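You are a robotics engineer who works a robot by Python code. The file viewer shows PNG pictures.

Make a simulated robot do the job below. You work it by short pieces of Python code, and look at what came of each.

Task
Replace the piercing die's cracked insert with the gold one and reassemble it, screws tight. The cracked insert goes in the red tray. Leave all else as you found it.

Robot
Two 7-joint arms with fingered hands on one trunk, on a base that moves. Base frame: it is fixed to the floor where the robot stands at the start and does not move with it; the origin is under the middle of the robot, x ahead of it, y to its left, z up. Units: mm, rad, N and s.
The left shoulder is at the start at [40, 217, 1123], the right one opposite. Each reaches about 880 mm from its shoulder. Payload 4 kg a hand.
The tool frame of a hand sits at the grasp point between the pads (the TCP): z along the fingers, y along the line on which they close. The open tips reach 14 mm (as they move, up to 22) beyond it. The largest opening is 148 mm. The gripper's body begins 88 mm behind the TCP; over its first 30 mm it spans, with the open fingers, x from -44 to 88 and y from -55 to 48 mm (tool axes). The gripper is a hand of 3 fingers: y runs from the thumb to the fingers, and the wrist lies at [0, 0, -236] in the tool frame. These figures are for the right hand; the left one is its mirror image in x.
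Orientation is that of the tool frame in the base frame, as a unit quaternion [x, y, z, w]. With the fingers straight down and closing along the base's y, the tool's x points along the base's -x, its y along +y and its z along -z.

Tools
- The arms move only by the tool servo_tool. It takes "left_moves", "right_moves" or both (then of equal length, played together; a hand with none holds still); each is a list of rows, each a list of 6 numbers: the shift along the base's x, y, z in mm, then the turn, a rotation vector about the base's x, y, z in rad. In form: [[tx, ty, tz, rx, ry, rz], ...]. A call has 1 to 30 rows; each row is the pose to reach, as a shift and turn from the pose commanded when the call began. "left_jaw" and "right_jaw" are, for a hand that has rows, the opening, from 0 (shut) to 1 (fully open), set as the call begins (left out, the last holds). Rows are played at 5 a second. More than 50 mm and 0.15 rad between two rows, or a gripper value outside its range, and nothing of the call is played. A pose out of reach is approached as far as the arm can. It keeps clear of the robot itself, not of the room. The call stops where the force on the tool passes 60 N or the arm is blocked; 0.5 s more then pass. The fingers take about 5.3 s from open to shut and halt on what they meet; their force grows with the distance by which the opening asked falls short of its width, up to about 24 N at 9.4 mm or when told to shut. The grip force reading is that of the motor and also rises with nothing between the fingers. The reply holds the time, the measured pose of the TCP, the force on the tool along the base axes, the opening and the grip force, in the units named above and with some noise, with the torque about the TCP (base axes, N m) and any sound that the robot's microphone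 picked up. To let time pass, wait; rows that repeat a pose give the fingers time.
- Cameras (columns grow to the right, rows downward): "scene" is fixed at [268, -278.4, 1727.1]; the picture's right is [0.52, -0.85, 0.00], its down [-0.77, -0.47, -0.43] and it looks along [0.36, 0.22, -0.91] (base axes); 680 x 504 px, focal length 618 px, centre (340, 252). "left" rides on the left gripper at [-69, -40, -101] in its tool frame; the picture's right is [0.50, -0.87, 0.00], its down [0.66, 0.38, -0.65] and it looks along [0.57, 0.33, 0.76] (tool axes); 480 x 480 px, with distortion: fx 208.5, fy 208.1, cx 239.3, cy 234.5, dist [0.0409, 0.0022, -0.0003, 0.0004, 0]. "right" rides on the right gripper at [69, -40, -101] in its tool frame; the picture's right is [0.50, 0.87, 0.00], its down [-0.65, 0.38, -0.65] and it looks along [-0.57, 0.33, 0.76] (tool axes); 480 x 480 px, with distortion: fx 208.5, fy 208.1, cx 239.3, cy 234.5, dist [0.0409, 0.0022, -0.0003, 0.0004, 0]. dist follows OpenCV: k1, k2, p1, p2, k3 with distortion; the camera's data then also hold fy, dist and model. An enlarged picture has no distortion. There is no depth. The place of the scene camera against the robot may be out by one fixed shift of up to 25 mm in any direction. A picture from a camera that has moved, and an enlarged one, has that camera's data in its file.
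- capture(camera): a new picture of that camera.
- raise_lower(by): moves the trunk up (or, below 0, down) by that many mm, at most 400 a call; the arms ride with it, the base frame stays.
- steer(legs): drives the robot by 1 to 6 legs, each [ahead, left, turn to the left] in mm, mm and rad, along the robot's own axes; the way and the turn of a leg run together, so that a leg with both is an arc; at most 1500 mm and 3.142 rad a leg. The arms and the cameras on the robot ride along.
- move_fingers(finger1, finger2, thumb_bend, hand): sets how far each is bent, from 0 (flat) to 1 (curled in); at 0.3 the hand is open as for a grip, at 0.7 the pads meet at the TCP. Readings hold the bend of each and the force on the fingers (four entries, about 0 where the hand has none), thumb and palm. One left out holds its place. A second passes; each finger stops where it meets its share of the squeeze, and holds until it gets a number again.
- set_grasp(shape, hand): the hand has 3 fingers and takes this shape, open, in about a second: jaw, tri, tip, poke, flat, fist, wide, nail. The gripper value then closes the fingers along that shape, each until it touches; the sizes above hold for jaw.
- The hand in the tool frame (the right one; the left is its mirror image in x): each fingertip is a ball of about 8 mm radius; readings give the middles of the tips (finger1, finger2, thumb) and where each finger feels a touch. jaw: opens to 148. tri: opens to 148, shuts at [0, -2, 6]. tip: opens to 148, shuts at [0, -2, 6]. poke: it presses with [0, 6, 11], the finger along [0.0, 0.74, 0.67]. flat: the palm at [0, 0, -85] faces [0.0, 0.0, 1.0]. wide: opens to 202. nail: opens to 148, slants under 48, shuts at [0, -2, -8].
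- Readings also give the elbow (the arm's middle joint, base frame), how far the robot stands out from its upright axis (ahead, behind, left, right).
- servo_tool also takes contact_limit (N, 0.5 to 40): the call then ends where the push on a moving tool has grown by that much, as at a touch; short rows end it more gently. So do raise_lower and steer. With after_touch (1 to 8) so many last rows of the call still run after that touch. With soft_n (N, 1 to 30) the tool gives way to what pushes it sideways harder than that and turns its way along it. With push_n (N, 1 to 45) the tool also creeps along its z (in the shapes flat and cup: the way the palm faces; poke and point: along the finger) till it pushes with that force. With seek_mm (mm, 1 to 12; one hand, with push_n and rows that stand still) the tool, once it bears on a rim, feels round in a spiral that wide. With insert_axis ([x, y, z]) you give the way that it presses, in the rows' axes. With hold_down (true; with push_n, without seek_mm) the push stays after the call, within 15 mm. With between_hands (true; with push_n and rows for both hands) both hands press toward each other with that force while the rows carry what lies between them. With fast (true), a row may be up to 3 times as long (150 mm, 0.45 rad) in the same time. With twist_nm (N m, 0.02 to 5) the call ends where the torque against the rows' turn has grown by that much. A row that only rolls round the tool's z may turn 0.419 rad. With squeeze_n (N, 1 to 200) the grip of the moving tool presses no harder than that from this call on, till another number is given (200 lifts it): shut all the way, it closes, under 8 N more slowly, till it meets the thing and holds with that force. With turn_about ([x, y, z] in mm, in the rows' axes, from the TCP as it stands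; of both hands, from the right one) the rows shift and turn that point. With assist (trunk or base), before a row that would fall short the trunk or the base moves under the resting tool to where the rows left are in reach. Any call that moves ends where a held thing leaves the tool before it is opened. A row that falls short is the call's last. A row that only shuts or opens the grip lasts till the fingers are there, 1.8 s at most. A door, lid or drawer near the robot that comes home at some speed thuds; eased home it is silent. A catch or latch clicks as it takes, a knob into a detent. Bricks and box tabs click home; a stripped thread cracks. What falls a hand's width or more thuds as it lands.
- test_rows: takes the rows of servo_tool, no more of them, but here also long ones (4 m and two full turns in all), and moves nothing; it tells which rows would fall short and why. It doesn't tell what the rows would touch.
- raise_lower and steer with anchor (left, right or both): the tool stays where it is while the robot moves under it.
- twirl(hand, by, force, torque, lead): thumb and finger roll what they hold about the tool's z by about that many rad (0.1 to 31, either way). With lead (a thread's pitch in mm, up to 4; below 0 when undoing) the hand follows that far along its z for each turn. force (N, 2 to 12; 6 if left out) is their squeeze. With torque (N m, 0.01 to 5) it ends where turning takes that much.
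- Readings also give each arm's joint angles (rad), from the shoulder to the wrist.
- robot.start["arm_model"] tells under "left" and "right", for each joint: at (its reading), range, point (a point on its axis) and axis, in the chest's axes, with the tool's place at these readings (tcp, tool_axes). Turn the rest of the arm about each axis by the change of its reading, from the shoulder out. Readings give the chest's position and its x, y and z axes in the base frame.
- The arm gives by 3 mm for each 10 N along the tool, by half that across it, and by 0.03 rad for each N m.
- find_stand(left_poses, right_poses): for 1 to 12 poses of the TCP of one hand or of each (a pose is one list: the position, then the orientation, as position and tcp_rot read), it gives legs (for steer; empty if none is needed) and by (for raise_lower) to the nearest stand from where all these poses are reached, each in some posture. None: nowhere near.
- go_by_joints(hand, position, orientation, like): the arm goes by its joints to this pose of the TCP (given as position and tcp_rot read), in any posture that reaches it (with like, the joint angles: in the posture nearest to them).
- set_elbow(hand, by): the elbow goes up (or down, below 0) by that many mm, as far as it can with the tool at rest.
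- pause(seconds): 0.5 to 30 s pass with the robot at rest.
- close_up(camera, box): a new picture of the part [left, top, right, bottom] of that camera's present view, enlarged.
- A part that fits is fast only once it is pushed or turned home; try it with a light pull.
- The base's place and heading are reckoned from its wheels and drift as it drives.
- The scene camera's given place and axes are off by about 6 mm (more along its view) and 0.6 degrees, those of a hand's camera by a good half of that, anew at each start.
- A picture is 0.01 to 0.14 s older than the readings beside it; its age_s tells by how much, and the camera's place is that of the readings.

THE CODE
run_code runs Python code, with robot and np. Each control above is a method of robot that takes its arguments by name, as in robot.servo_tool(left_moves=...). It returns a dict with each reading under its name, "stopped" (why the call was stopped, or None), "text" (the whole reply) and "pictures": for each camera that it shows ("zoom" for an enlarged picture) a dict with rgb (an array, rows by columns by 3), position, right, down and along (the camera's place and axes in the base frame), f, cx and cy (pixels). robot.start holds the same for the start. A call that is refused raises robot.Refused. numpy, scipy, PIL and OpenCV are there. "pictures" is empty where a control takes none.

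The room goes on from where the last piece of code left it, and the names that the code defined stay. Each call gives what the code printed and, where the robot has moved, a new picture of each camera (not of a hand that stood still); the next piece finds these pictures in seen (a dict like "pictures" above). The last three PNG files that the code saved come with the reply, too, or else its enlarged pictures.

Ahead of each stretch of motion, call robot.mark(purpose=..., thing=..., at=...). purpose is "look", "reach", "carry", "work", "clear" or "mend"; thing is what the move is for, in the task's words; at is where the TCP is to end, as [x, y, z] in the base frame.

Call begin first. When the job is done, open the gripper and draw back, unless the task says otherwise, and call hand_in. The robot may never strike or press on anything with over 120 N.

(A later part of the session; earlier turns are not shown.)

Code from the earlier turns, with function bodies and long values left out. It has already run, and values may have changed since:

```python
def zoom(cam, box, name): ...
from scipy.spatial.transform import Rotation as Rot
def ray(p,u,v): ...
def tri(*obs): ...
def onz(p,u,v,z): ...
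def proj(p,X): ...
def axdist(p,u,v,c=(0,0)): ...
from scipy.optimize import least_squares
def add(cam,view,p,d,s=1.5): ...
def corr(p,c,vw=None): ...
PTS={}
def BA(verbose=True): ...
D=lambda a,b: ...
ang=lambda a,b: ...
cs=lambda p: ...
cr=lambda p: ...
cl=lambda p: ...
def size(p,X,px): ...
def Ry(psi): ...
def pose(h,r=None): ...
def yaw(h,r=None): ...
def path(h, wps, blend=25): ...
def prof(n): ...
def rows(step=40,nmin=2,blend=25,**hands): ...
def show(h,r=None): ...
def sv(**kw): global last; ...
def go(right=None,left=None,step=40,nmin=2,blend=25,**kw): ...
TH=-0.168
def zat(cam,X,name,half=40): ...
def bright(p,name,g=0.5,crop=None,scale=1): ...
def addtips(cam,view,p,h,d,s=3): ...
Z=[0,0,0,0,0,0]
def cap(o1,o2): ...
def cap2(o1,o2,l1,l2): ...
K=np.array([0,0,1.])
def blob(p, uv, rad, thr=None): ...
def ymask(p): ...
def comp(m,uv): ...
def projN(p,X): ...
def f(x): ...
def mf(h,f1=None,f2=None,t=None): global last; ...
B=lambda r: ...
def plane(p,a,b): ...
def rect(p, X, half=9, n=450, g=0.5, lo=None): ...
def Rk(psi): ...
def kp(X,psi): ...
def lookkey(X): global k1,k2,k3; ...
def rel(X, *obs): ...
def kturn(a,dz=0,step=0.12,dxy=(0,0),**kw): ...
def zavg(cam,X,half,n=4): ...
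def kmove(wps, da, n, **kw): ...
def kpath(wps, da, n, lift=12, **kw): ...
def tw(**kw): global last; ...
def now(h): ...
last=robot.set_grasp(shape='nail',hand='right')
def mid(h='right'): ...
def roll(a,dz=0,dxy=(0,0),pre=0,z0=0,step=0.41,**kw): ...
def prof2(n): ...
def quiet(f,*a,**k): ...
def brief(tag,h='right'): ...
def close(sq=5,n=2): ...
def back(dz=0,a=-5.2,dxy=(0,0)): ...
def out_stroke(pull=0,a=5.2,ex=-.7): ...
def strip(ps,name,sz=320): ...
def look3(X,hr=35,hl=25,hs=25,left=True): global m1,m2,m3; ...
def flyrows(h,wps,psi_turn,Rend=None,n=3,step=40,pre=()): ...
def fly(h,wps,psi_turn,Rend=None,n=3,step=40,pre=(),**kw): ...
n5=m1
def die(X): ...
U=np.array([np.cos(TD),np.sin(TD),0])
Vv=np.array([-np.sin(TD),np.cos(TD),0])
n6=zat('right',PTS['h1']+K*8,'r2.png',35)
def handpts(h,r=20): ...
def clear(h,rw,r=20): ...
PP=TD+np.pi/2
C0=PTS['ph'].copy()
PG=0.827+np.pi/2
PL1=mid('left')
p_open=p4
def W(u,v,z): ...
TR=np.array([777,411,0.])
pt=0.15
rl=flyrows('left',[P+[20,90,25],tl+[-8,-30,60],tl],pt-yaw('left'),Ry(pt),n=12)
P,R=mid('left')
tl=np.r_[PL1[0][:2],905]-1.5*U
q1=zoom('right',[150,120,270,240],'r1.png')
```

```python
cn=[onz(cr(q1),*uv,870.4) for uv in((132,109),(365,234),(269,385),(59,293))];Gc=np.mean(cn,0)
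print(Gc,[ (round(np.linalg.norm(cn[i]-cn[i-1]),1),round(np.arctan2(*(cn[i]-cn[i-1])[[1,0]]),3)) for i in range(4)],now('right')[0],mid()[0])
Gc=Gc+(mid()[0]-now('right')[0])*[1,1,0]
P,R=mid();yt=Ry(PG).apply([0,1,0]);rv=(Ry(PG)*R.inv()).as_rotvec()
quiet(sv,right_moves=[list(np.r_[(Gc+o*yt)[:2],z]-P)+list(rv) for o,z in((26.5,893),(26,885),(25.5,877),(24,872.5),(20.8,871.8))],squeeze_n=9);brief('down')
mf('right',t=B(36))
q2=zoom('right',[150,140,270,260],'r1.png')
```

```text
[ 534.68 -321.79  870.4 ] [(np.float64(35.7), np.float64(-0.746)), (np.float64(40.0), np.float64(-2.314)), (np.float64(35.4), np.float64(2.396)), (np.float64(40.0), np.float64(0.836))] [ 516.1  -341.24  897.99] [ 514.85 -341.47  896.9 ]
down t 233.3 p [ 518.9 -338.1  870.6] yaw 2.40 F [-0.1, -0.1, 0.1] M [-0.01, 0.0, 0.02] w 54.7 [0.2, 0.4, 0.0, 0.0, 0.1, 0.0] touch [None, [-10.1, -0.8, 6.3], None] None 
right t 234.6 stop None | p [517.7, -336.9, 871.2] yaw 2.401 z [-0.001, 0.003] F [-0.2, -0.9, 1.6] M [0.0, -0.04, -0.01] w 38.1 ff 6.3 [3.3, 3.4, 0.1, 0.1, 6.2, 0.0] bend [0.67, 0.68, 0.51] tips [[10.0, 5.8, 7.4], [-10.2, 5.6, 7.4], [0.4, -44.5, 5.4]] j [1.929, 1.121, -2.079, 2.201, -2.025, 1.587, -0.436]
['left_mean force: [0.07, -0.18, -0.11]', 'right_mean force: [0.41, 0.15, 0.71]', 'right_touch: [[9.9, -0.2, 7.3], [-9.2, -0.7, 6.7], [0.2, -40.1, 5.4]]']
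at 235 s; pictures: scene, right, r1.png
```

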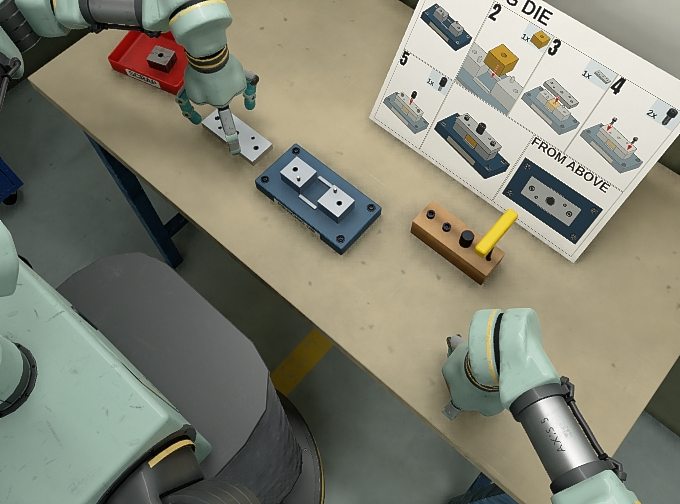

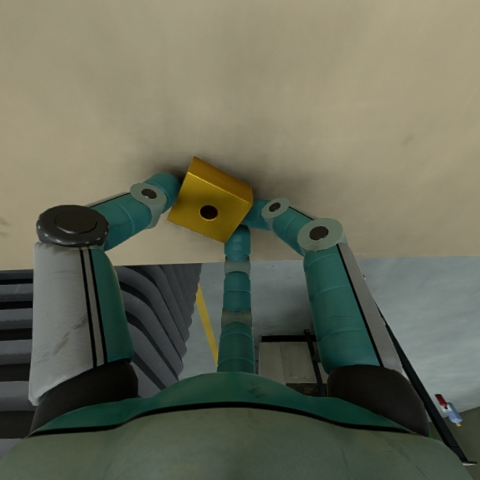

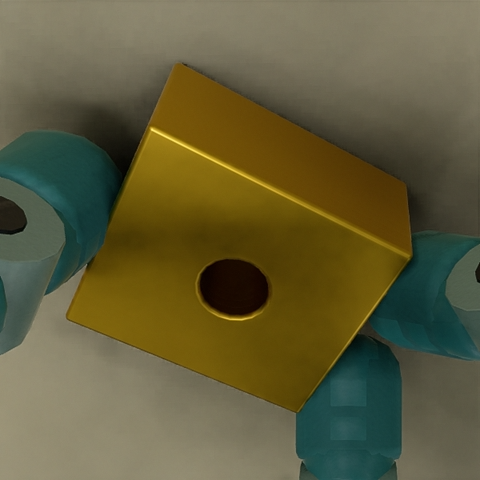

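```python
robot.mark(purpose="carry", thing="gold insert", at=[663,15,897])
P,R=mid();tg=W(-20.3,0,935)
rr=flyrows('right',[P+[5,10,85],[560,-130,985],tg+[-10,-15,50],tg],PP-yaw('right'),Ry(PP),n=12,pre=[[0,0,4,0,0,0],[0,0,14,0,0,0]])
print(len(rr),clear('right',rr,45));assert clear('right',rr,45).min()>15
t=robot.test_rows(right_moves=rr)['text'];print(t);assert t.startswith('every')
sv(right_moves=rr)
q3=zoom('right',[140,120,280,260],'r1.png')
q4=zat('left',W(0,0,910),'l1.png',35)
q5=zoom('scene',[265,130,378,214],'s1.png')
print(die(mid()[0]),die(now('right')[0]))
```

```text
18 [ 85.  87.  89.  86.  76.  69.  71.  79.  89. 102. 115. 133. 154. 172. 183. 189. 189. 189.]
every row is in reach
right fingertips at the last pose, as now bent (base frame): [[656.0, 6.0, 928.0], [659.0, 26.0, 927.0], [708.0, 7.0, 928.0]]
right t 239.5 stop None | p [662.5, 14.7, 934.4] yaw 1.399 z [-0.004, 0.002] F [-0.8, 0.8, -2.0] M [0.03, 0.06, -0.02] w 38.0 ff 5.6 [3.1, 3.2, 0.0, 0.0, 6.4, 0.1] bend [0.68, 0.68, 0.5] tips [[10.0, 5.8, 7.4], [-10.2, 5.7, 5.9], [-0.1, -45.7, 6.0]] j [1.806, 0.08, -1.733, 1.573, -1.861, 1.719, 0.925]
['right_touch: [[9.7, -0.3, 7.7], [-10.4, 0.2, 6.2], [0.1, -40.0, 6.2]]', "right joints allow a turn about the tool's z of: [2.618, -3.84]"]
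[-20.11  -1.1  934.87] [-19.75  -1.58 935.35]
at 240 s; pictures: scene, right, r1.png, l1.png, s1.png
```

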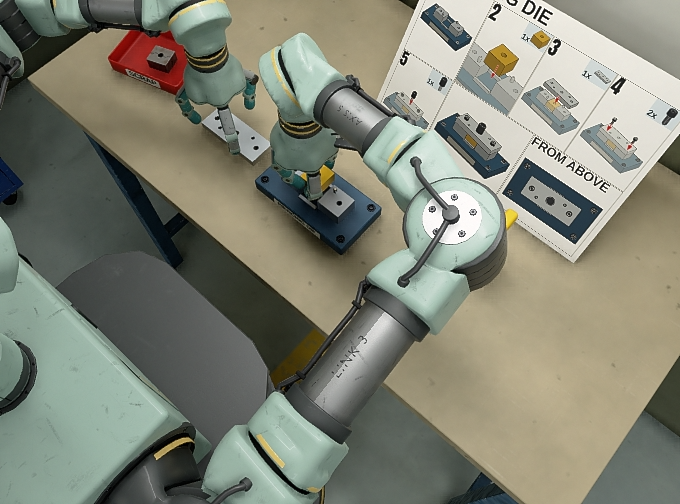

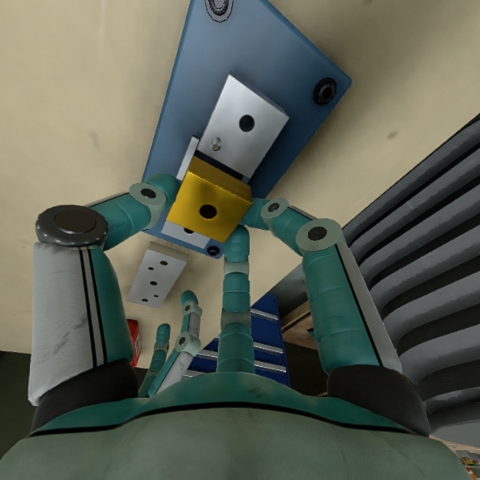

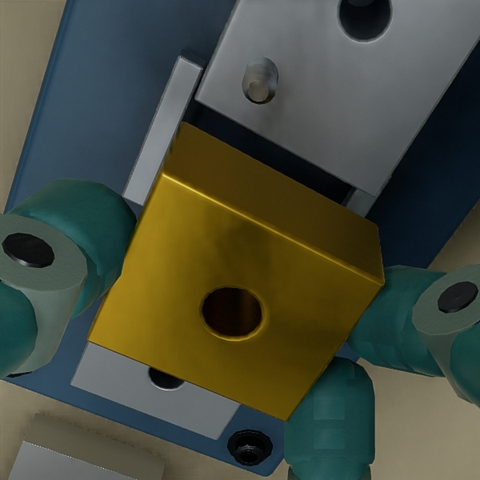

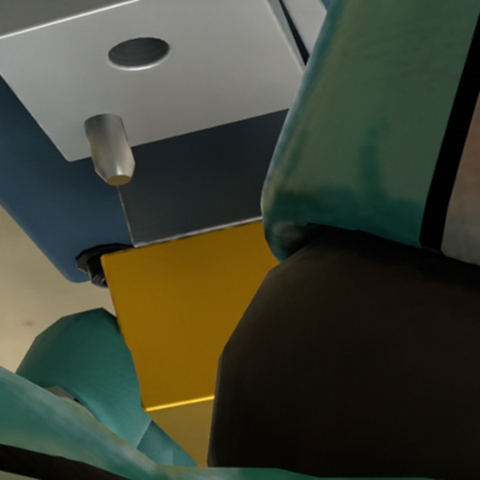

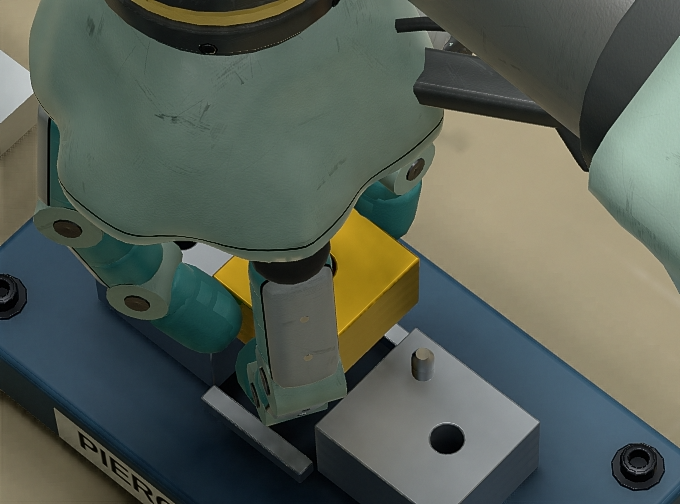

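```python
MD=np.array([U,Vv,K]).T;O=np.r_[(C0-0.35*U-0.15*Vv)[:2],0]
ZB=897.6
DM={'Rfl':(19.6,-18.6,ZB),'Rnl':(-19.6,-18.6,ZB),'Rfr':(19.6,-61.6,ZB),'Rnr':(-19.6,-61.6,ZB),'Lfl':(19.6,61.6,ZB),'Lnl':(-19.6,61.6,ZB),'Lfr':(19.6,18.6,ZB),'Lnr':(-19.6,18.6,ZB),'tL':(0,47.2,ZB),'tR':(0,-47.2,ZB),'dL':(-10.9,29.2,906.5),'dR':(10.9,-29.2,906.5),
'cnl':(-36.9,82.1,877.2),'cnr':(-36.9,-82.1,877.2),'cfr':(36.9,-82.1,877.2),'cfl':(36.9,82.1,877.2)}
def fitpose(views,z0,zs=2.0,tilt=0.05):
    # views: (pic, {die point: uv}, [(object point, uv)]) -> object pose in the die frame
    def f(x):
        Ro=Rot.from_rotvec(x[3:6]);out=[(x[2]-z0)/zs,x[3]/tilt,x[4]/tilt]
        for i,(p,dd,oo) in enumerate(views):
            vw=x[6+6*i:12+6*i];q=corr(p,np.zeros(6),vw);out+=list(vw/[1,1,1,.003,.003,.003])
            for n,uv in dd.items(): out+=list((proj(q,O+MD@np.array(DM[n]))-uv)/1.5)
            for X,uv in oo: out+=list((proj(q,O+MD@(x[:3]+Ro.apply(X)))-uv)/1.5)
        return np.array(out)
    s=least_squares(f,np.r_[0,0,z0,np.zeros(3+6*len(views))],x_scale='jac');sd=np.sqrt(np.diag(np.linalg.inv(s.jac.T@s.jac)))
    print('pos',s.x[:3],'rot',s.x[3:6].round(3).tolist(),'sd',sd[:3],sd[3:6].round(3).tolist(),'rms %.2f max %.1f'%(s.fun.std(),abs(s.fun).max()));return s.x[:6]
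a,b,h=19.6,17.6,22
x=fitpose([(cr(q3),{'Rfl':(194,99),'Rnl':(376,197),'dR':(258,90),'Lfl':(70,386),'Lnl':(219,440)},[((a,-b,h),(163,172)),((-a,-b,h),(386,285)),((-a,b,h),(287,421)),((a,b,h),(88,340)),((a,-b,0),(183,121)),((-a,-b,0),(379,224))]),
(cl(q4),{'tL':(139,53),'dL':(119,180),'Lnr':(68,162),'Rnl':(134,246)},[((-a,b,0),(101,255)),((-a,b,h),(146,411))]),
(cs(q5),{'Rfl':(416,329),'Rfr':(540,423),'Rnl':(317,425),'tR':(447,438.5)},[((a,-b,h),(420,261)),((a,-b,0),(419,305)),((-a,b,h),(214,272))])],912)
```

```text
pos [  0.54  -1.67 910.8 ] rot [0.029, 0.009, -0.012] sd [0.15 0.24 0.22] [0.008, 0.007, 0.005] rms 0.66 max 2.2
at 240 s; pictures: none, as the robot has not moved
```

```python
def place(h,x,zs,lim=3,goal=(0,0),**kw):
    P,R=mid(h);pt=O+MD@x[:3];d=MD@np.array([goal[0]-x[0],goal[1]-x[1],0]);rv=-MD@x[3:6]
    rw=[[float(k) for k in np.r_[d+K*(z-x[2]),rv]] for z in zs]
    return sv(**{h+'_moves':rw},turn_about=list(map(float,pt-P)),contact_limit=lim,**kw)
z0=mid()[0][2]
place('right',x,[908,904,900.5,897,892,887,882,878,875,873,871.5])
print('bottom z',x[2]+mid()[0][2]-z0,die(mid()[0]))
q3=zoom('right',[140,120,280,260],'r1.png')
q4=zat('left',W(0,0,900),'l1.png',35)
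q5=zoom('scene',[265,140,378,224],'s1.png')
```

```text
right t 242.6 stop stopped in row 11 (right hand): the force on the tool changed by as much as was asked; the commanded pose now lies on the row's line, as far along as the tool got | p [663.7, 16.5, 896.9] yaw 1.408 z [-0.004, -0.032] F [-0.9, 0.3, -1.5] M [-0.01, 0.0, -0.02] w 38.0 ff 6.6 [3.4, 3.5, 0.1, 0.1, 6.2, 0.0] bend [0.68, 0.68, 0.5] tips [[10.0, 5.8, 7.4], [-10.2, 5.7, 5.9], [-0.1, -45.7, 6.0]] j [1.752, 0.049, -1.782, 1.564, -1.904, 1.684, 0.951]
['right_touch: [[9.8, -0.5, 6.7], [-9.7, 0.4, 5.5], [0.0, -39.6, 6.5]]', "right joints allow a turn about the tool's z of: [2.443, -3.84]", "stopped in row 11 (right hand): the force on the tool changed by as much as was asked; the commanded pose now lies on the row's line, as far along as the tool got"]
bottom z 873.2103886543077 [-19.84   1.01 897.28]
at 243 s; pictures: scene, right, r1.png, l1.png, s1.png
```

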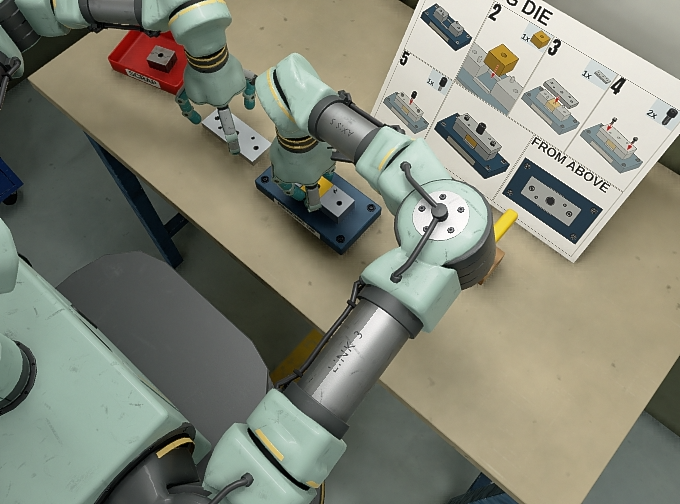

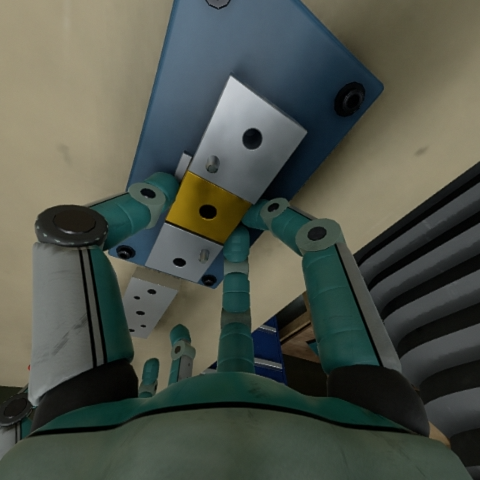

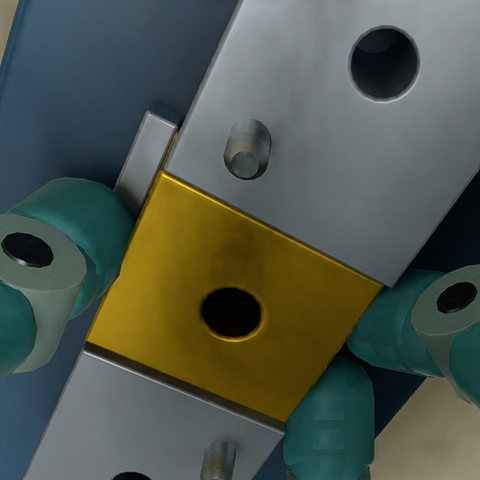

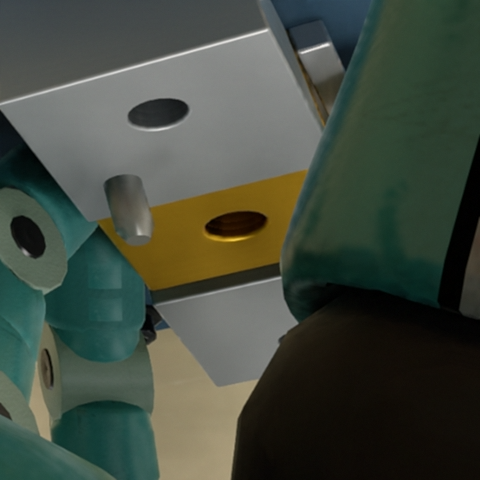

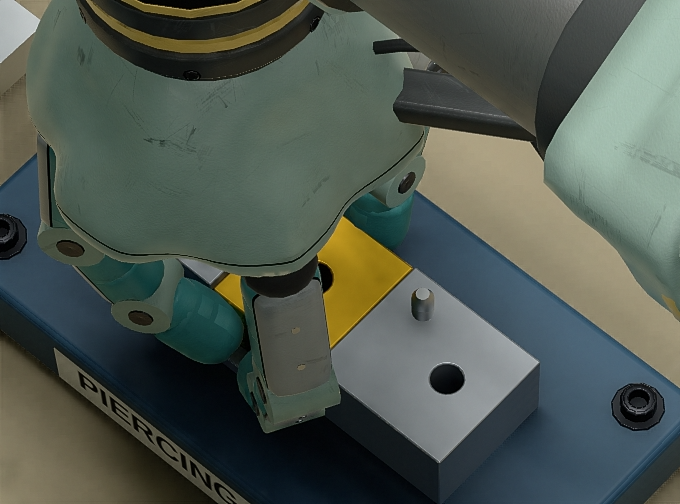

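```python
robot.mark(purpose="clear", thing="gold insert", at=[662,15,945])
quiet(mf,'right',B(18),B(18),B(54));brief('open')
quiet(sv,right_moves=[list(-1*U+K*z+Vv*v)+[0,0,0] for z,v in((3,0),(14,0),(32,0),(50,-3))]);brief('up')
robot.mark(purpose="reach", thing="die plate (left hand) and left screw (right hand)", at=[704,201,864])
P,R=mid();S1p=onz(cr(n6),238.5,224,PTS['h1'][2]+8);S2p=onz(cr(n5),223,239,PTS['h2'][2]+8);print(S1p,S2p,PTS['h1'],PTS['h2'])
ps=TH+np.pi+0.25;tg=np.r_[PTS['h1'][:2],915]
rr=flyrows('right',[P+[5,-30,25],tg+[0,20,55],tg],ps-yaw('right'),Ry(ps));print(len(rr),clear('right',rr))
pc=zoom('left',[130,70,350,290],'l1.png')
quiet(sv,right_moves=rr,right_jaw=0.15);brief('fly')
q5=zoom('scene',[265,140,378,224],'s1.png')
print(die(onz(cs(q5),*blob(q5,(313,279),30)[0],896.2)),die(onz(cs(p_open),*blob(p_open,(313,279),24)[0],896.2)),die(onz(cs(q5),*blob(q5,(182,175),28)[0],ZB)),die(onz(cs(q5),*blob(q5,(447,378),28)[0],ZB)))
```

```text
open t 244.0 p [663.3  16.3 897.4] yaw 1.41 F [-0.37, -0.28, 0.08] M [0.03, 0.03, 0.0] w 51.4 [0.1, 0.1, 0.0, 0.1, 0.0, 0.0] touch None None 
up t 245.3 p [662.8  13.2 946.9] yaw 1.41 F [1.4, -0.1, 0.6] M [0.02, 0.01, 0.0] w 50.5 [0.1, 0.0, 0.0, 0.1, 0.0, 0.0] touch None None 
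[ 735.   -163.85  896.29] [ 727.88 -196.01  896.33] [ 733.61 -164.97  888.29] [ 727.81 -197.67  888.33]
15 [196. 196. 183. 166. 148. 130. 113.  97.  83.  71.  61.  53.  41.  31.  28.]
fly t 248.7 p [ 733.  -164.4  914.9] yaw -3.07 F [-0.2, 0.7, 0.4] M [-0.03, 0.01, 0.03] w 21.2 [0.1, 0.0, 0.1, 0.1, 0.1, 0.1] touch None None 
[  0.03   0.15 896.2 ] [ -0.76  -0.11 896.2 ] [ -0.03  47.22 897.6 ] [ -0.16 -47.08 897.6 ]
at 249 s; pictures: scene, right, l1.png, s1.png
```

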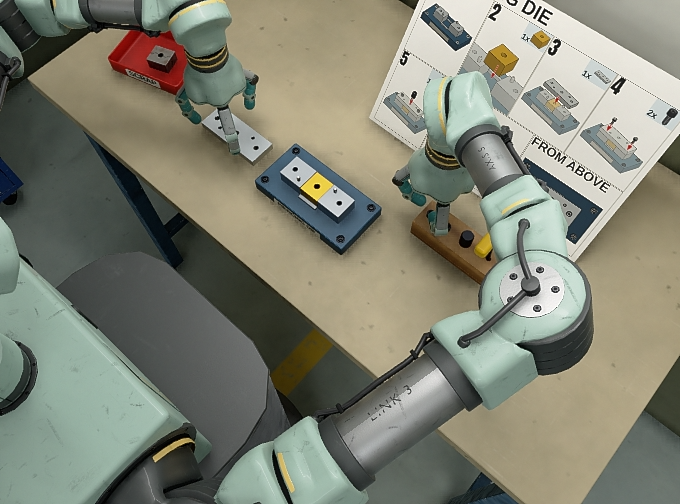

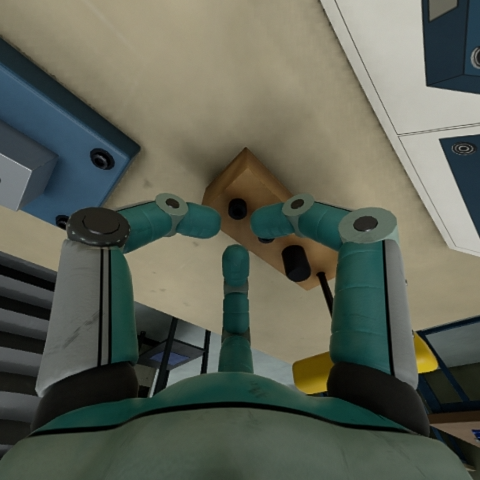

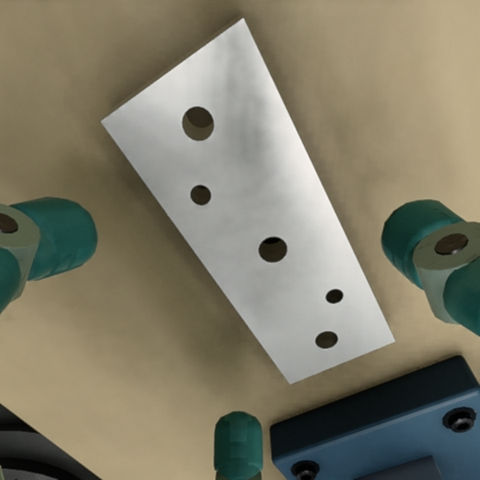

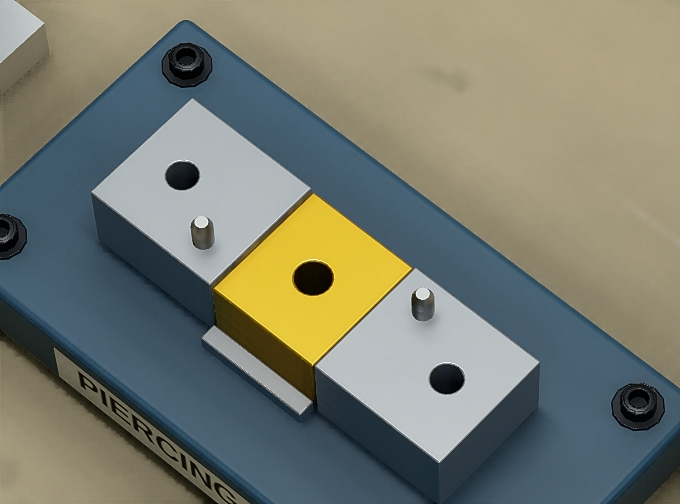

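```python
zt=862.5
hs_=[onz(cl(pc),*uv,zt) for uv in((198,123.5),(273,249.5),(326.5,339.5))];cn=[onz(cl(pc),*uv,zt) for uv in((101,122),(243,18),(396,343),(290,384))]
print(hs_,np.mean(cn,0),np.arctan2(*(hs_[0]-hs_[2])[[1,0]]),np.linalg.norm(hs_[0]-hs_[2]),now('left')[0],mid('left')[0],PL1[0])
Pc=hs_[1]+(mid('left')[0]-now('left')[0])*[1,1,0];py=np.arctan2(*(hs_[0]-hs_[2])[[1,0]])
P,R=mid('left');tg=Pc+Ry(py).apply([0,11.3,0]);rv=list((Ry(py)*R.inv()).as_rotvec());print(tg)
quiet(sv,left_moves=[list(np.r_[tg[:2],z]-P)+rv for z in(900,888,877,871)],left_jaw=0.52);brief('down','left')
P,R=mid('left')
quiet(sv,left_moves=[list(np.r_[tg[:2],z]-P)+[0,0,0] for z in(867.5,865.5,864.3,863.3)],contact_limit=2);brief('down','left')
sv(left_moves=[Z]*3,left_jaw=0,squeeze_n=12)
p2b=zoom('left',[130,90,350,310],'l1.png')
```

```text
[array([723.18, 244.52, 862.5 ]), array([715.45, 197.56, 862.5 ]), array([707.73, 150.81, 862.5 ])] [715.25 197.24 862.5 ] 1.4073420960890313 94.97963483683577 [703.95 201.31 906.28] [703.87 201.36 905.39] [704.28 200.48 864.45]
[704.23 199.45 862.5 ]
down t 250.2 p [703.9 200.  871.1] yaw 1.40 F [-0.1, -0.1, 0.1] M [-0.01, 0.0, -0.02] w 76.7 [0.0, 0.1, 0.0, 0.0, 0.0, 0.0] touch None None 
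down t 251.5 p [705.5 197.9 865.5] yaw 1.40 F [0.3, -0.7, 0.6] M [0.01, 0.03, -0.02] w 76.8 [0.1, 0.1, 0.0, 0.1, 0.0, 0.1] touch None stopped in row 4 (left hand): the force on the tool changed by as much as was asked; the commanded pose now lies on the row's line, as far along as the tool got ["stopped in row 4 (left hand): the force on the tool changed by as much as was asked; the commanded pose now lies on the row's line, as far along as the tool got"]
left t 253.6 stop None | p [704.1, 197.9, 865.4] yaw 1.404 z [-0.003, -0.003] F [-2.3, 0.0, 0.5] M [-0.02, -0.02, 0.03] w 57.5 ff 12.4 [9.0, 7.0, 0.1, 0.0, 13.9, 0.0] bend [0.6, 0.58, 0.52] tips [[-23.5, 16.7, 4.9], [25.5, 17.0, 4.2], [0.2, -41.0, 6.0]] j [1.436, 0.85, -1.447, 1.906, -2.299, 1.976, 0.414]
['left_mean force: [-0.6, 0.67, 0.18]', 'left_touch: [[-23.0, 12.3, 5.4], [24.3, 12.2, 4.0], [0.4, -36.0, 6.2]]', 'right_mean force: [0.02, -0.07, 0.15]', "left joints allow a turn about the tool's z of: [3.665, -2.967]"]
at 254 s; pictures: scene, left, l1.png
```

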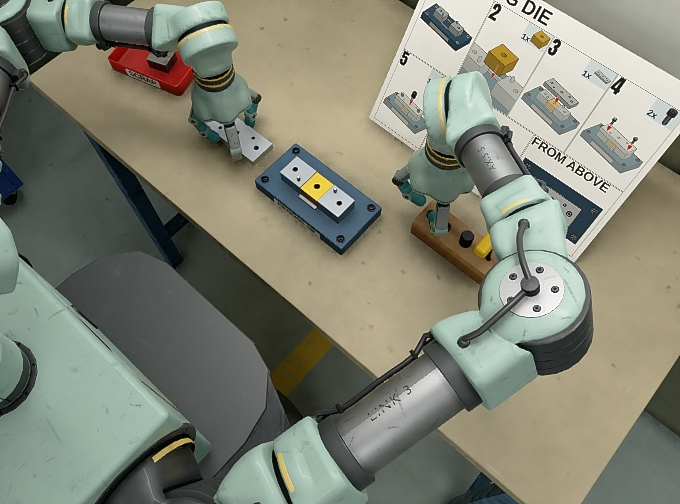

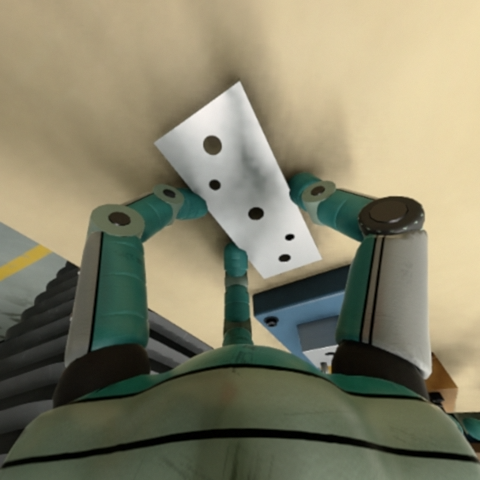

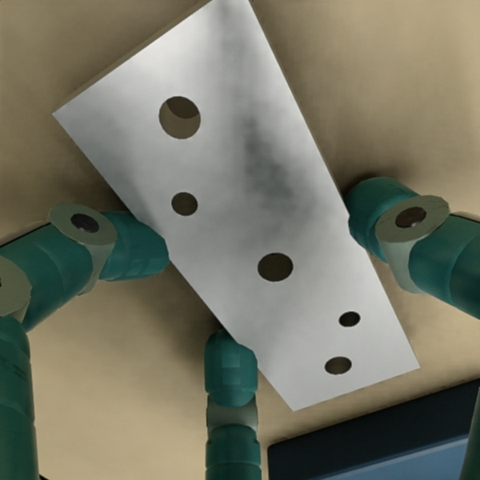

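```python
robot.mark(purpose="carry", thing="die plate", at=[672,13,915])
sv(left_moves=[[0,0,z,0,0,0] for z in (2,5,9,14)])
p3b=zoom('left',[130,90,350,310],'l1.png')
uv0=[blob(p2b,uv,r)[0] for uv,r in(((180,118),30),((275,267),26),((338,365),20))];uv1=[blob(p3b,uv,r)[0] for uv,r in(((180,118),30),((275,267),26),((338,365),20))]
print(uv0,uv1)
if np.abs(np.array(uv0)-uv1).max()<6 and last['left_force'][2]<-4.5:
    P,R=mid('left');tg=W(-11.7,-0.6,930)
    fly('left',[P+K*70,P+K*90-60*Vv,tg+K*40,tg],0,Ry(PP),n=12,step=32);show('left')
    p3c=zoom('left',[100,40,360,300],'l1.png');q5=zoom('scene',[265,140,378,224],'s1.png')
    q3=zoom('right',[0,120,130,250],'r1.png')
```

```text
left t 254.9 stop None | p [704.4, 199.0, 879.7] yaw 1.405 z [-0.001, 0.002] F [0.3, -0.5, -6.3] M [0.02, 0.07, 0.02] w 57.5 ff 11.9 [8.9, 6.6, 0.0, 0.0, 15.7, 0.0] bend [0.6, 0.58, 0.51] tips [[-23.1, 15.5, 5.1], [26.0, 15.2, 4.7], [0.1, -43.1, 5.9]] j [1.47, 0.848, -1.449, 1.913, -2.288, 2.007, 0.405]
['left_touch: [[-22.8, 9.6, 5.4], [27.0, 9.1, 5.7], [0.0, -38.9, 5.9]]', "left joints allow a turn about the tool's z of: [3.491, -2.967]"]
[(179.4, 117.3), (274.9, 266.6), (337.8, 365.2)] [(188.9, 111.1), (282.8, 261.2), (344.6, 360.6)]
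at 255 s; pictures: scene, left, l1.png
```

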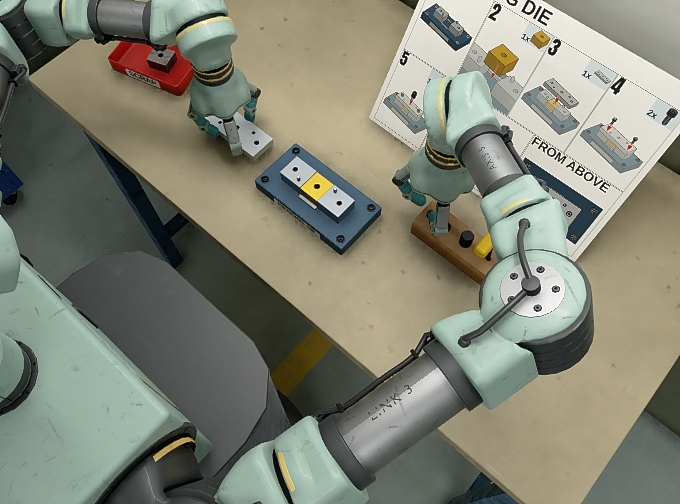

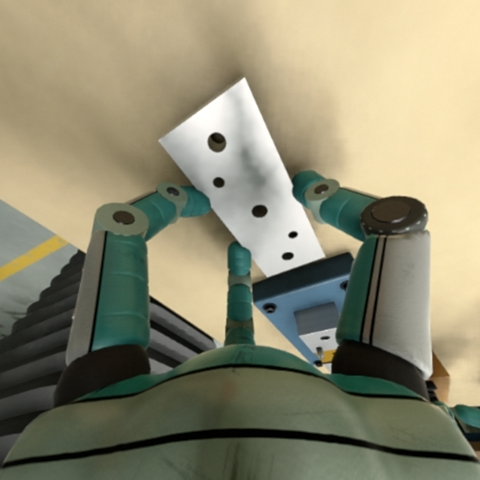

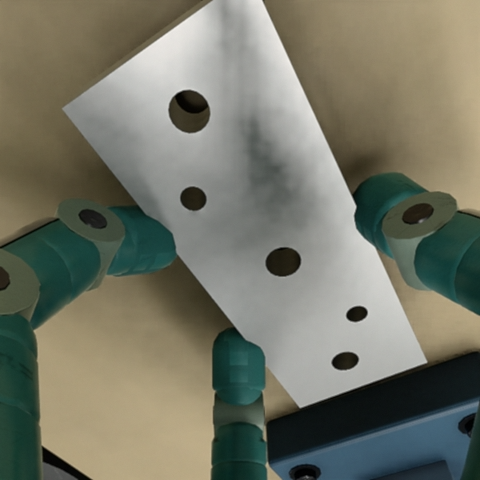

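```python
P,R=mid('left');tg=W(-14.7,-0.6,931)
fly('left',[P+K*70,P+K*90-60*Vv,tg+K*40,tg],0,Ry(PP),n=12,step=32);show('left')
p3c=zoom('left',[100,40,360,300],'l1.png');q5=zoom('scene',[265,140,378,224],'s1.png')
q3=zoom('right',[0,120,130,250],'r1.png')
```

```text
fly t 258.5 p [669.4  13.  930. ] yaw 1.40 F [0.0, 0.7, -6.1] M [0.0, 0.08, -0.01] w 57.5 [8.8, 6.6, 0.0, 0.0, 15.7, 0.1] touch [[-23.3, 9.9, 4.8], [25.7, 9.7, 5.7], [0.5, -38.9, 6.0]] None 
left t 258.5 stop None | p [669.1, 13.5, 929.5] yaw 1.404 z [-0.002, -0.004] F [0.0, 0.7, -6.1] M [0.0, 0.08, -0.01] w 57.5 ff 12.5 [8.8, 6.6, 0.0, 0.0, 15.7, 0.1] bend [0.6, 0.58, 0.51] tips [[-23.1, 15.5, 5.1], [26.0, 15.2, 4.7], [0.1, -43.7, 5.9]] j [1.569, 0.38, -1.417, 1.794, -2.276, 2.126, 0.698]
at 258 s; pictures: scene, left, l1.png, s1.png, r1.png
```

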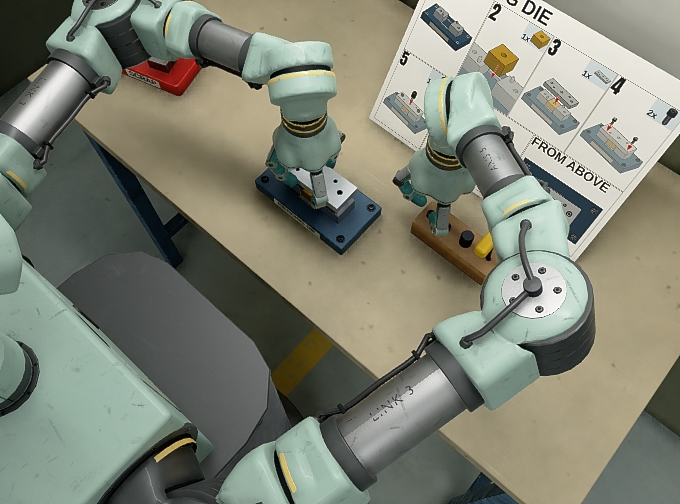

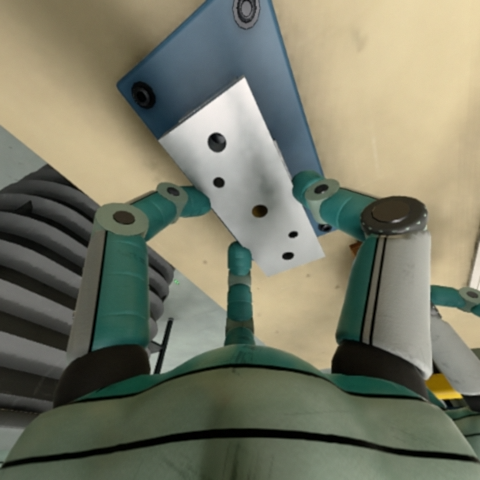

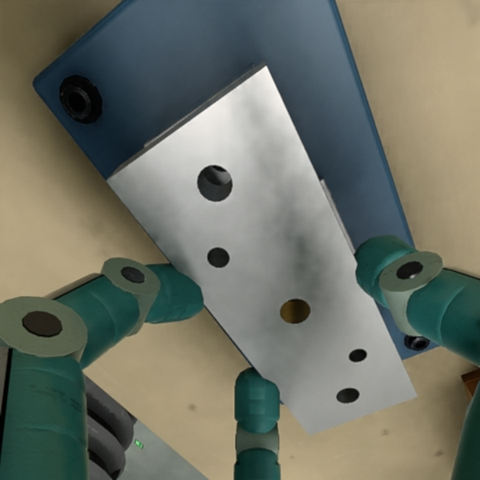

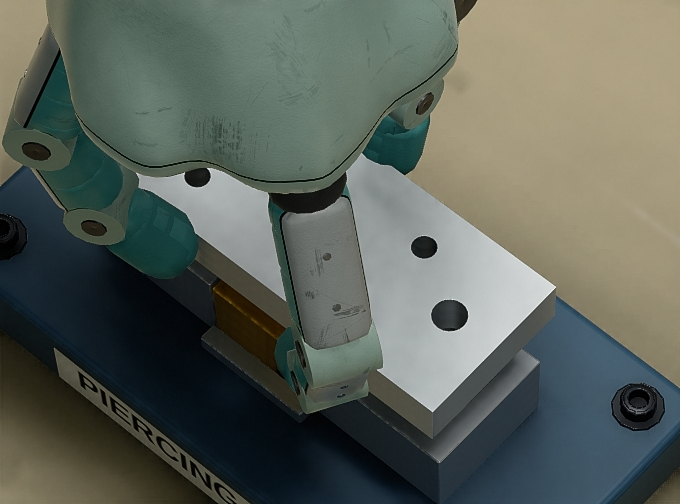

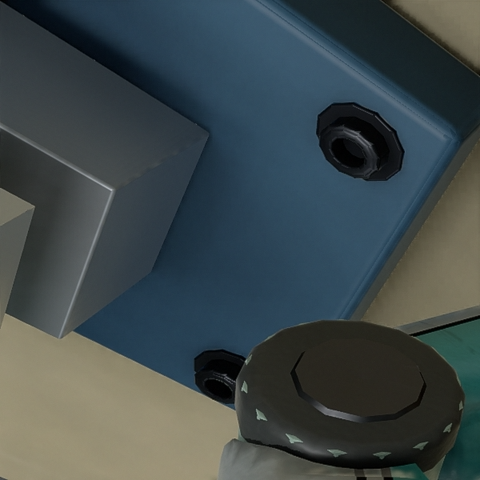

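```python
a,b,h=24,62.1,14.1
x=fitpose([(cl(p3c),{'cnl':(77,101),'Lnl':(143,147)},[((-a,b,h),(107,180)),((a,b,h),(267,65)),((a,-b,h),(417,397)),((-a,-b,h),(308,434)),((0,47.2,h),(215,183)),((-10.9,29.2,h),(218,257)),((0,0,h),(295,311)),((10.9,-29.2,h),(358,355.5)),((0,-47.2,h),(347.5,395))]),
(cs(q5),{'Rfr':(540,363),'Rnr':(440,461)},[((a,-b,h),(556,288)),((-a,-b,h),(433,412)),((-a,-b,0),(433,439)),((0,-47.2,h),(449,315.5)),((10.9,-29.2,h),(424,247))]),
(cr(q3),{'Rfr':(112,190),'Rnr':(61,338)},[((a,-b,0),(35,207))])],913)
```

```text
pos [  1.41   0.87 913.56] rot [0.005, -0.005, 0.007] sd [0.31 0.2  0.47] [0.007, 0.012, 0.003] rms 0.36 max 0.8
at 258 s; pictures: none, as the robot has not moved
```

```python
z0=mid('left')[0][2];x[3:5]*=.5
place('left',x,[911.5,909,906,903,900,898,896,894,892.5],lim=7)
print('bottom z',x[2]+mid('left')[0][2]-z0,die(mid('left')[0]))
p3c=zoom('left',[130,90,350,310],'l1.png');q5=zoom('scene',[265,140,378,224],'s1.png')
q3=zoom('right',[0,120,130,250],'r1.png')
```

```text
left t 261.0 stop stopped in row 9 (left hand): the force on the tool changed by as much as was asked; the commanded pose now lies on the row's line, as far along as the tool got | p [667.0, 12.6, 915.1] yaw 1.394 z [-0.0, -0.003] F [0.3, -0.4, -4.7] M [-0.02, 0.03, -0.02] w 57.5 ff 12.0 [8.7, 6.6, 0.0, 0.0, 15.8, 0.0] bend [0.6, 0.59, 0.51] tips [[-23.1, 15.5, 5.1], [26.0, 15.2, 4.7], [0.1, -43.7, 5.9]] j [1.532, 0.379, -1.414, 1.806, -2.309, 2.124, 0.696]
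['left_touch: [[-22.8, 9.0, 4.9], [26.5, 8.4, 5.5], [0.1, -39.4, 6.1]]', "left joints allow a turn about the tool's z of: [3.84, -2.618]", "stopped in row 9 (left hand): the force on the tool changed by as much as was asked; the commanded pose now lies on the row's line, as far along as the tool got"]
bottom z 898.581189542097 [-14.95  -1.67 915.03]
at 261 s; pictures: scene, left, l1.png, s1.png, r1.png
```

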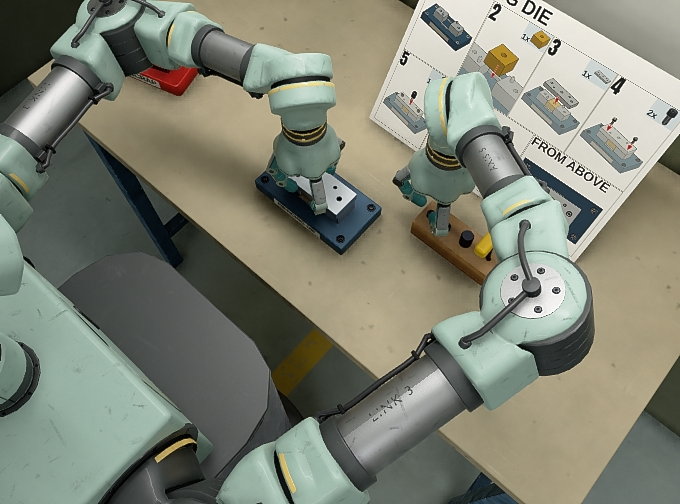

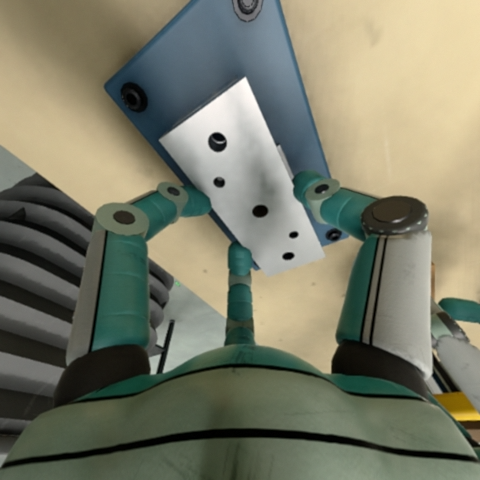

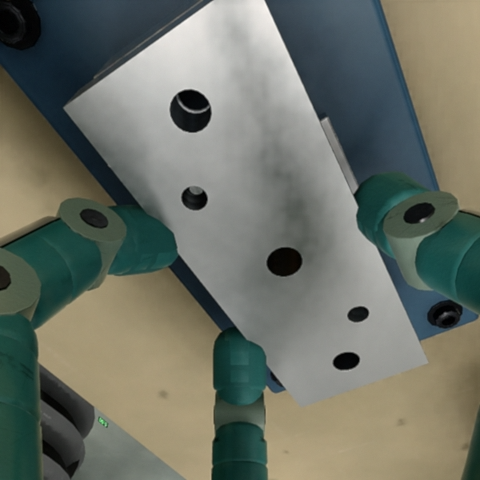

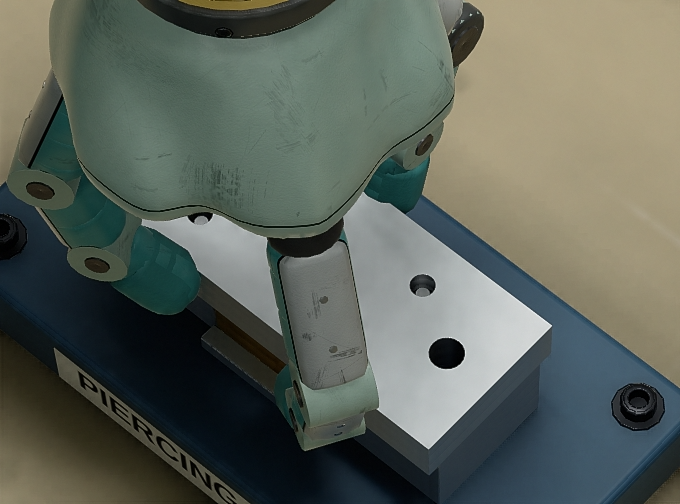

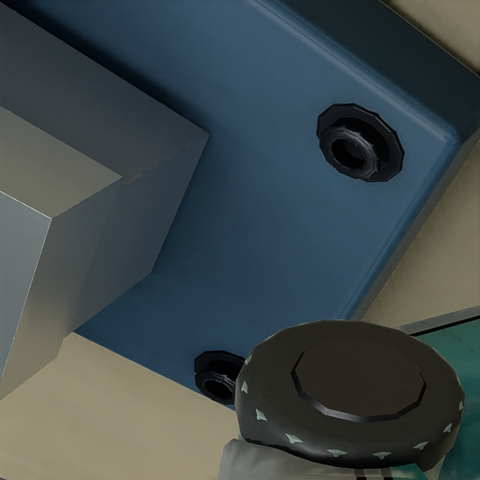

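```python
robot.mark(purpose="clear", thing="die plate", at=[759,280,1011])
quiet(sv,left_moves=[list(.6*U*i-1.2*K)+[0,0,0] for i in (0,1,2)]+[list(2.5*U+K*z)+[0,0,0] for z in(3,14,32)],left_jaw=1);brief('up','left')
P,R=mid('left')
fly('left',[P+[5,30,55],[759,280,1011]],0,Ry(1.405),n=8)
q5=zoom('scene',[265,140,378,224],'s1.png')
m1=zat('right',PTS['h1']+K*8,'r1.png',35);bright(m1,'r1.png')
for n,uv in (('hL',(179,144)),('ph',(311,248)),('hR',(447,353))):print(n,die(onz(cs(q5),*blob(q5,uv,28)[0],911.7)))
```

```text
up t 262.7 p [668.7  12.2 946.6] yaw 1.39 F [-0.5, 0.0, 0.8] M [-0.01, 0.0, 0.02] w 147.8 [0.1, 0.0, 0.1, 0.1, 0.0, 0.0] touch None None 
fly t 266.8 p [ 759.6  280.3 1011.1] yaw 1.41 F [-1.0, -0.4, 0.2] M [-0.02, 0.01, 0.02] w 147.8 [0.0, 0.0, 0.0, 0.1, 0.1, 0.0] touch None None 
hL [ -0.38  46.98 911.7 ]
ph [ -0.46  -0.21 911.7 ]
hR [ -0.52 -47.37 911.7 ]
at 267 s; pictures: scene, left, s1.png, r1.png
```

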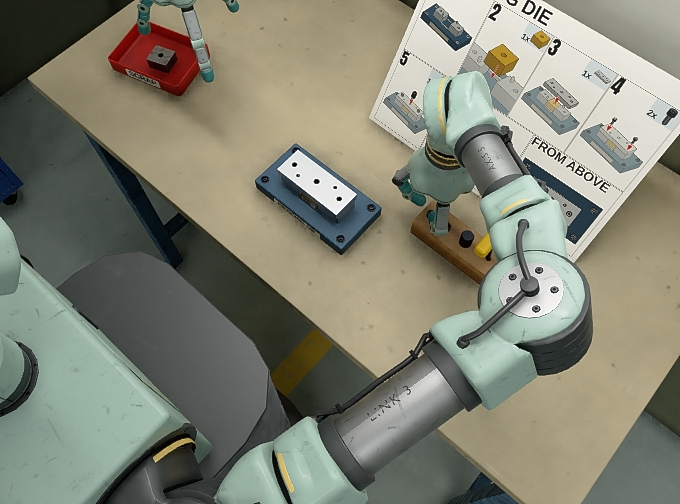

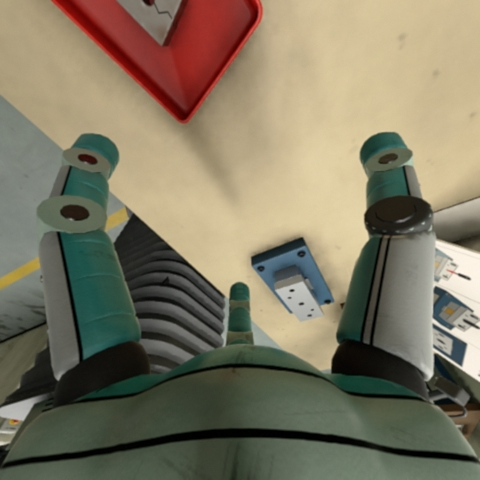

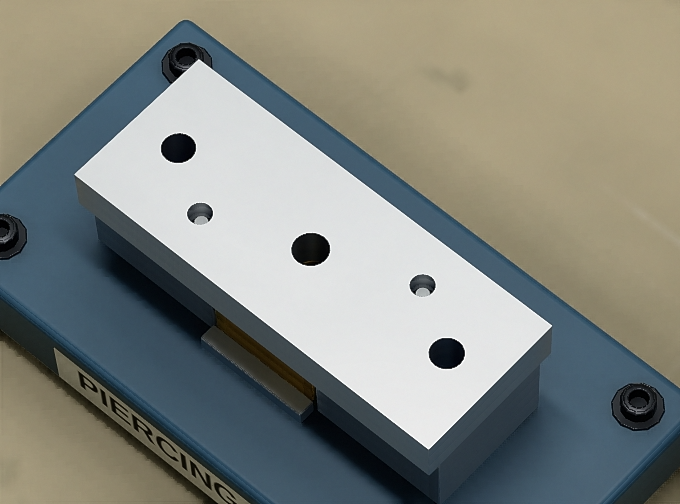

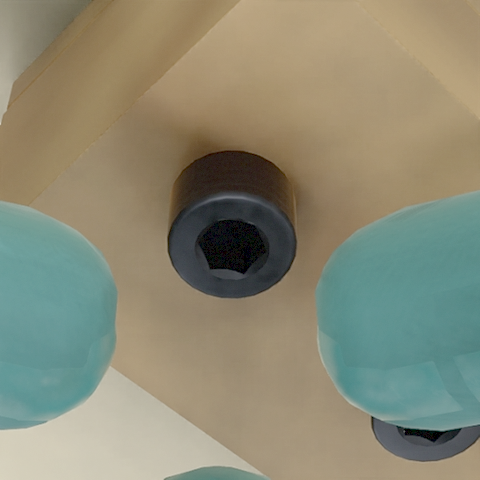

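```python
robot.mark(purpose="reach", thing="left screw", at=[733.5,-164.5,888])
X=onz(cr(m1),232,246,PTS['h1'][2]+8);d=X-now('right')[0];d2=PTS['h1']-mid()[0];print(X,d,d2);d=(3*d+d2)/4
z=mid()[0][2]
quiet(sv,right_moves=[[d[0],d[1],k-z,0,0,0] for k in (910,904,898,893,890,888,886.5)],contact_limit=3);brief('down')
quiet(sv,right_moves=[Z]*5,right_jaw=0,squeeze_n=5,push_n=5);brief('close');show('right')
m1=zat('right',PTS['h1']+K*8,'r1.png',35);bright(m1,'r1.png')
```

```text
[ 732.88 -164.78  896.29] [ -0.52  -1.24 -19.42] [  0.76  -1.35 -26.87]
down t 269.0 p [ 733.  -166.1  889.1] yaw -3.07 F [0.8, 0.7, 2.0] M [-0.01, 0.02, 0.02] w 22.4 [0.6, 0.6, 0.0, 0.0, 0.6, 0.0] touch [[16.2, 9.6, -1.3], [-16.1, 9.5, 0.1], [1.2, -14.7, -1.4]] stopped in row 7 (right hand): the force on the tool changed by as much as was asked; the commanded pose now lies on the row's line, as far along as the tool got ["stopped in row 7 (right hand): the force on the tool changed by as much as was asked; the commanded pose now lies on the row's line, as far along as the tool got"]
close t 270.8 p [ 732.9 -166.4  889.3] yaw -3.06 F [0.17, -0.35, 4.13] M [0.01, 0.0, 0.01] w 10.7 [5.2, 4.5, 0.0, 0.0, 4.1, 0.1] touch [[6.3, 3.9, -4.3], [-4.8, 2.3, -5.0], [-0.1, -7.3, -5.4]] None 
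right t 270.8 stop None | p [732.1, -167.0, 889.9] yaw -3.064 z [-0.002, -0.0] F [0.6, 0.4, 4.5] M [0.01, 0.0, 0.01] w 10.7 ff 5.2 [5.2, 4.5, 0.0, 0.0, 4.1, 0.1] bend [0.73, 0.73, 0.61] tips [[10.8, 6.8, -9.3], [-9.8, 5.9, -8.6], [0.7, -11.4, -9.1]] j [1.806, 0.358, -1.965, 1.426, -1.758, 1.552, -1.295]
at 271 s; pictures: scene, right, r1.png
```

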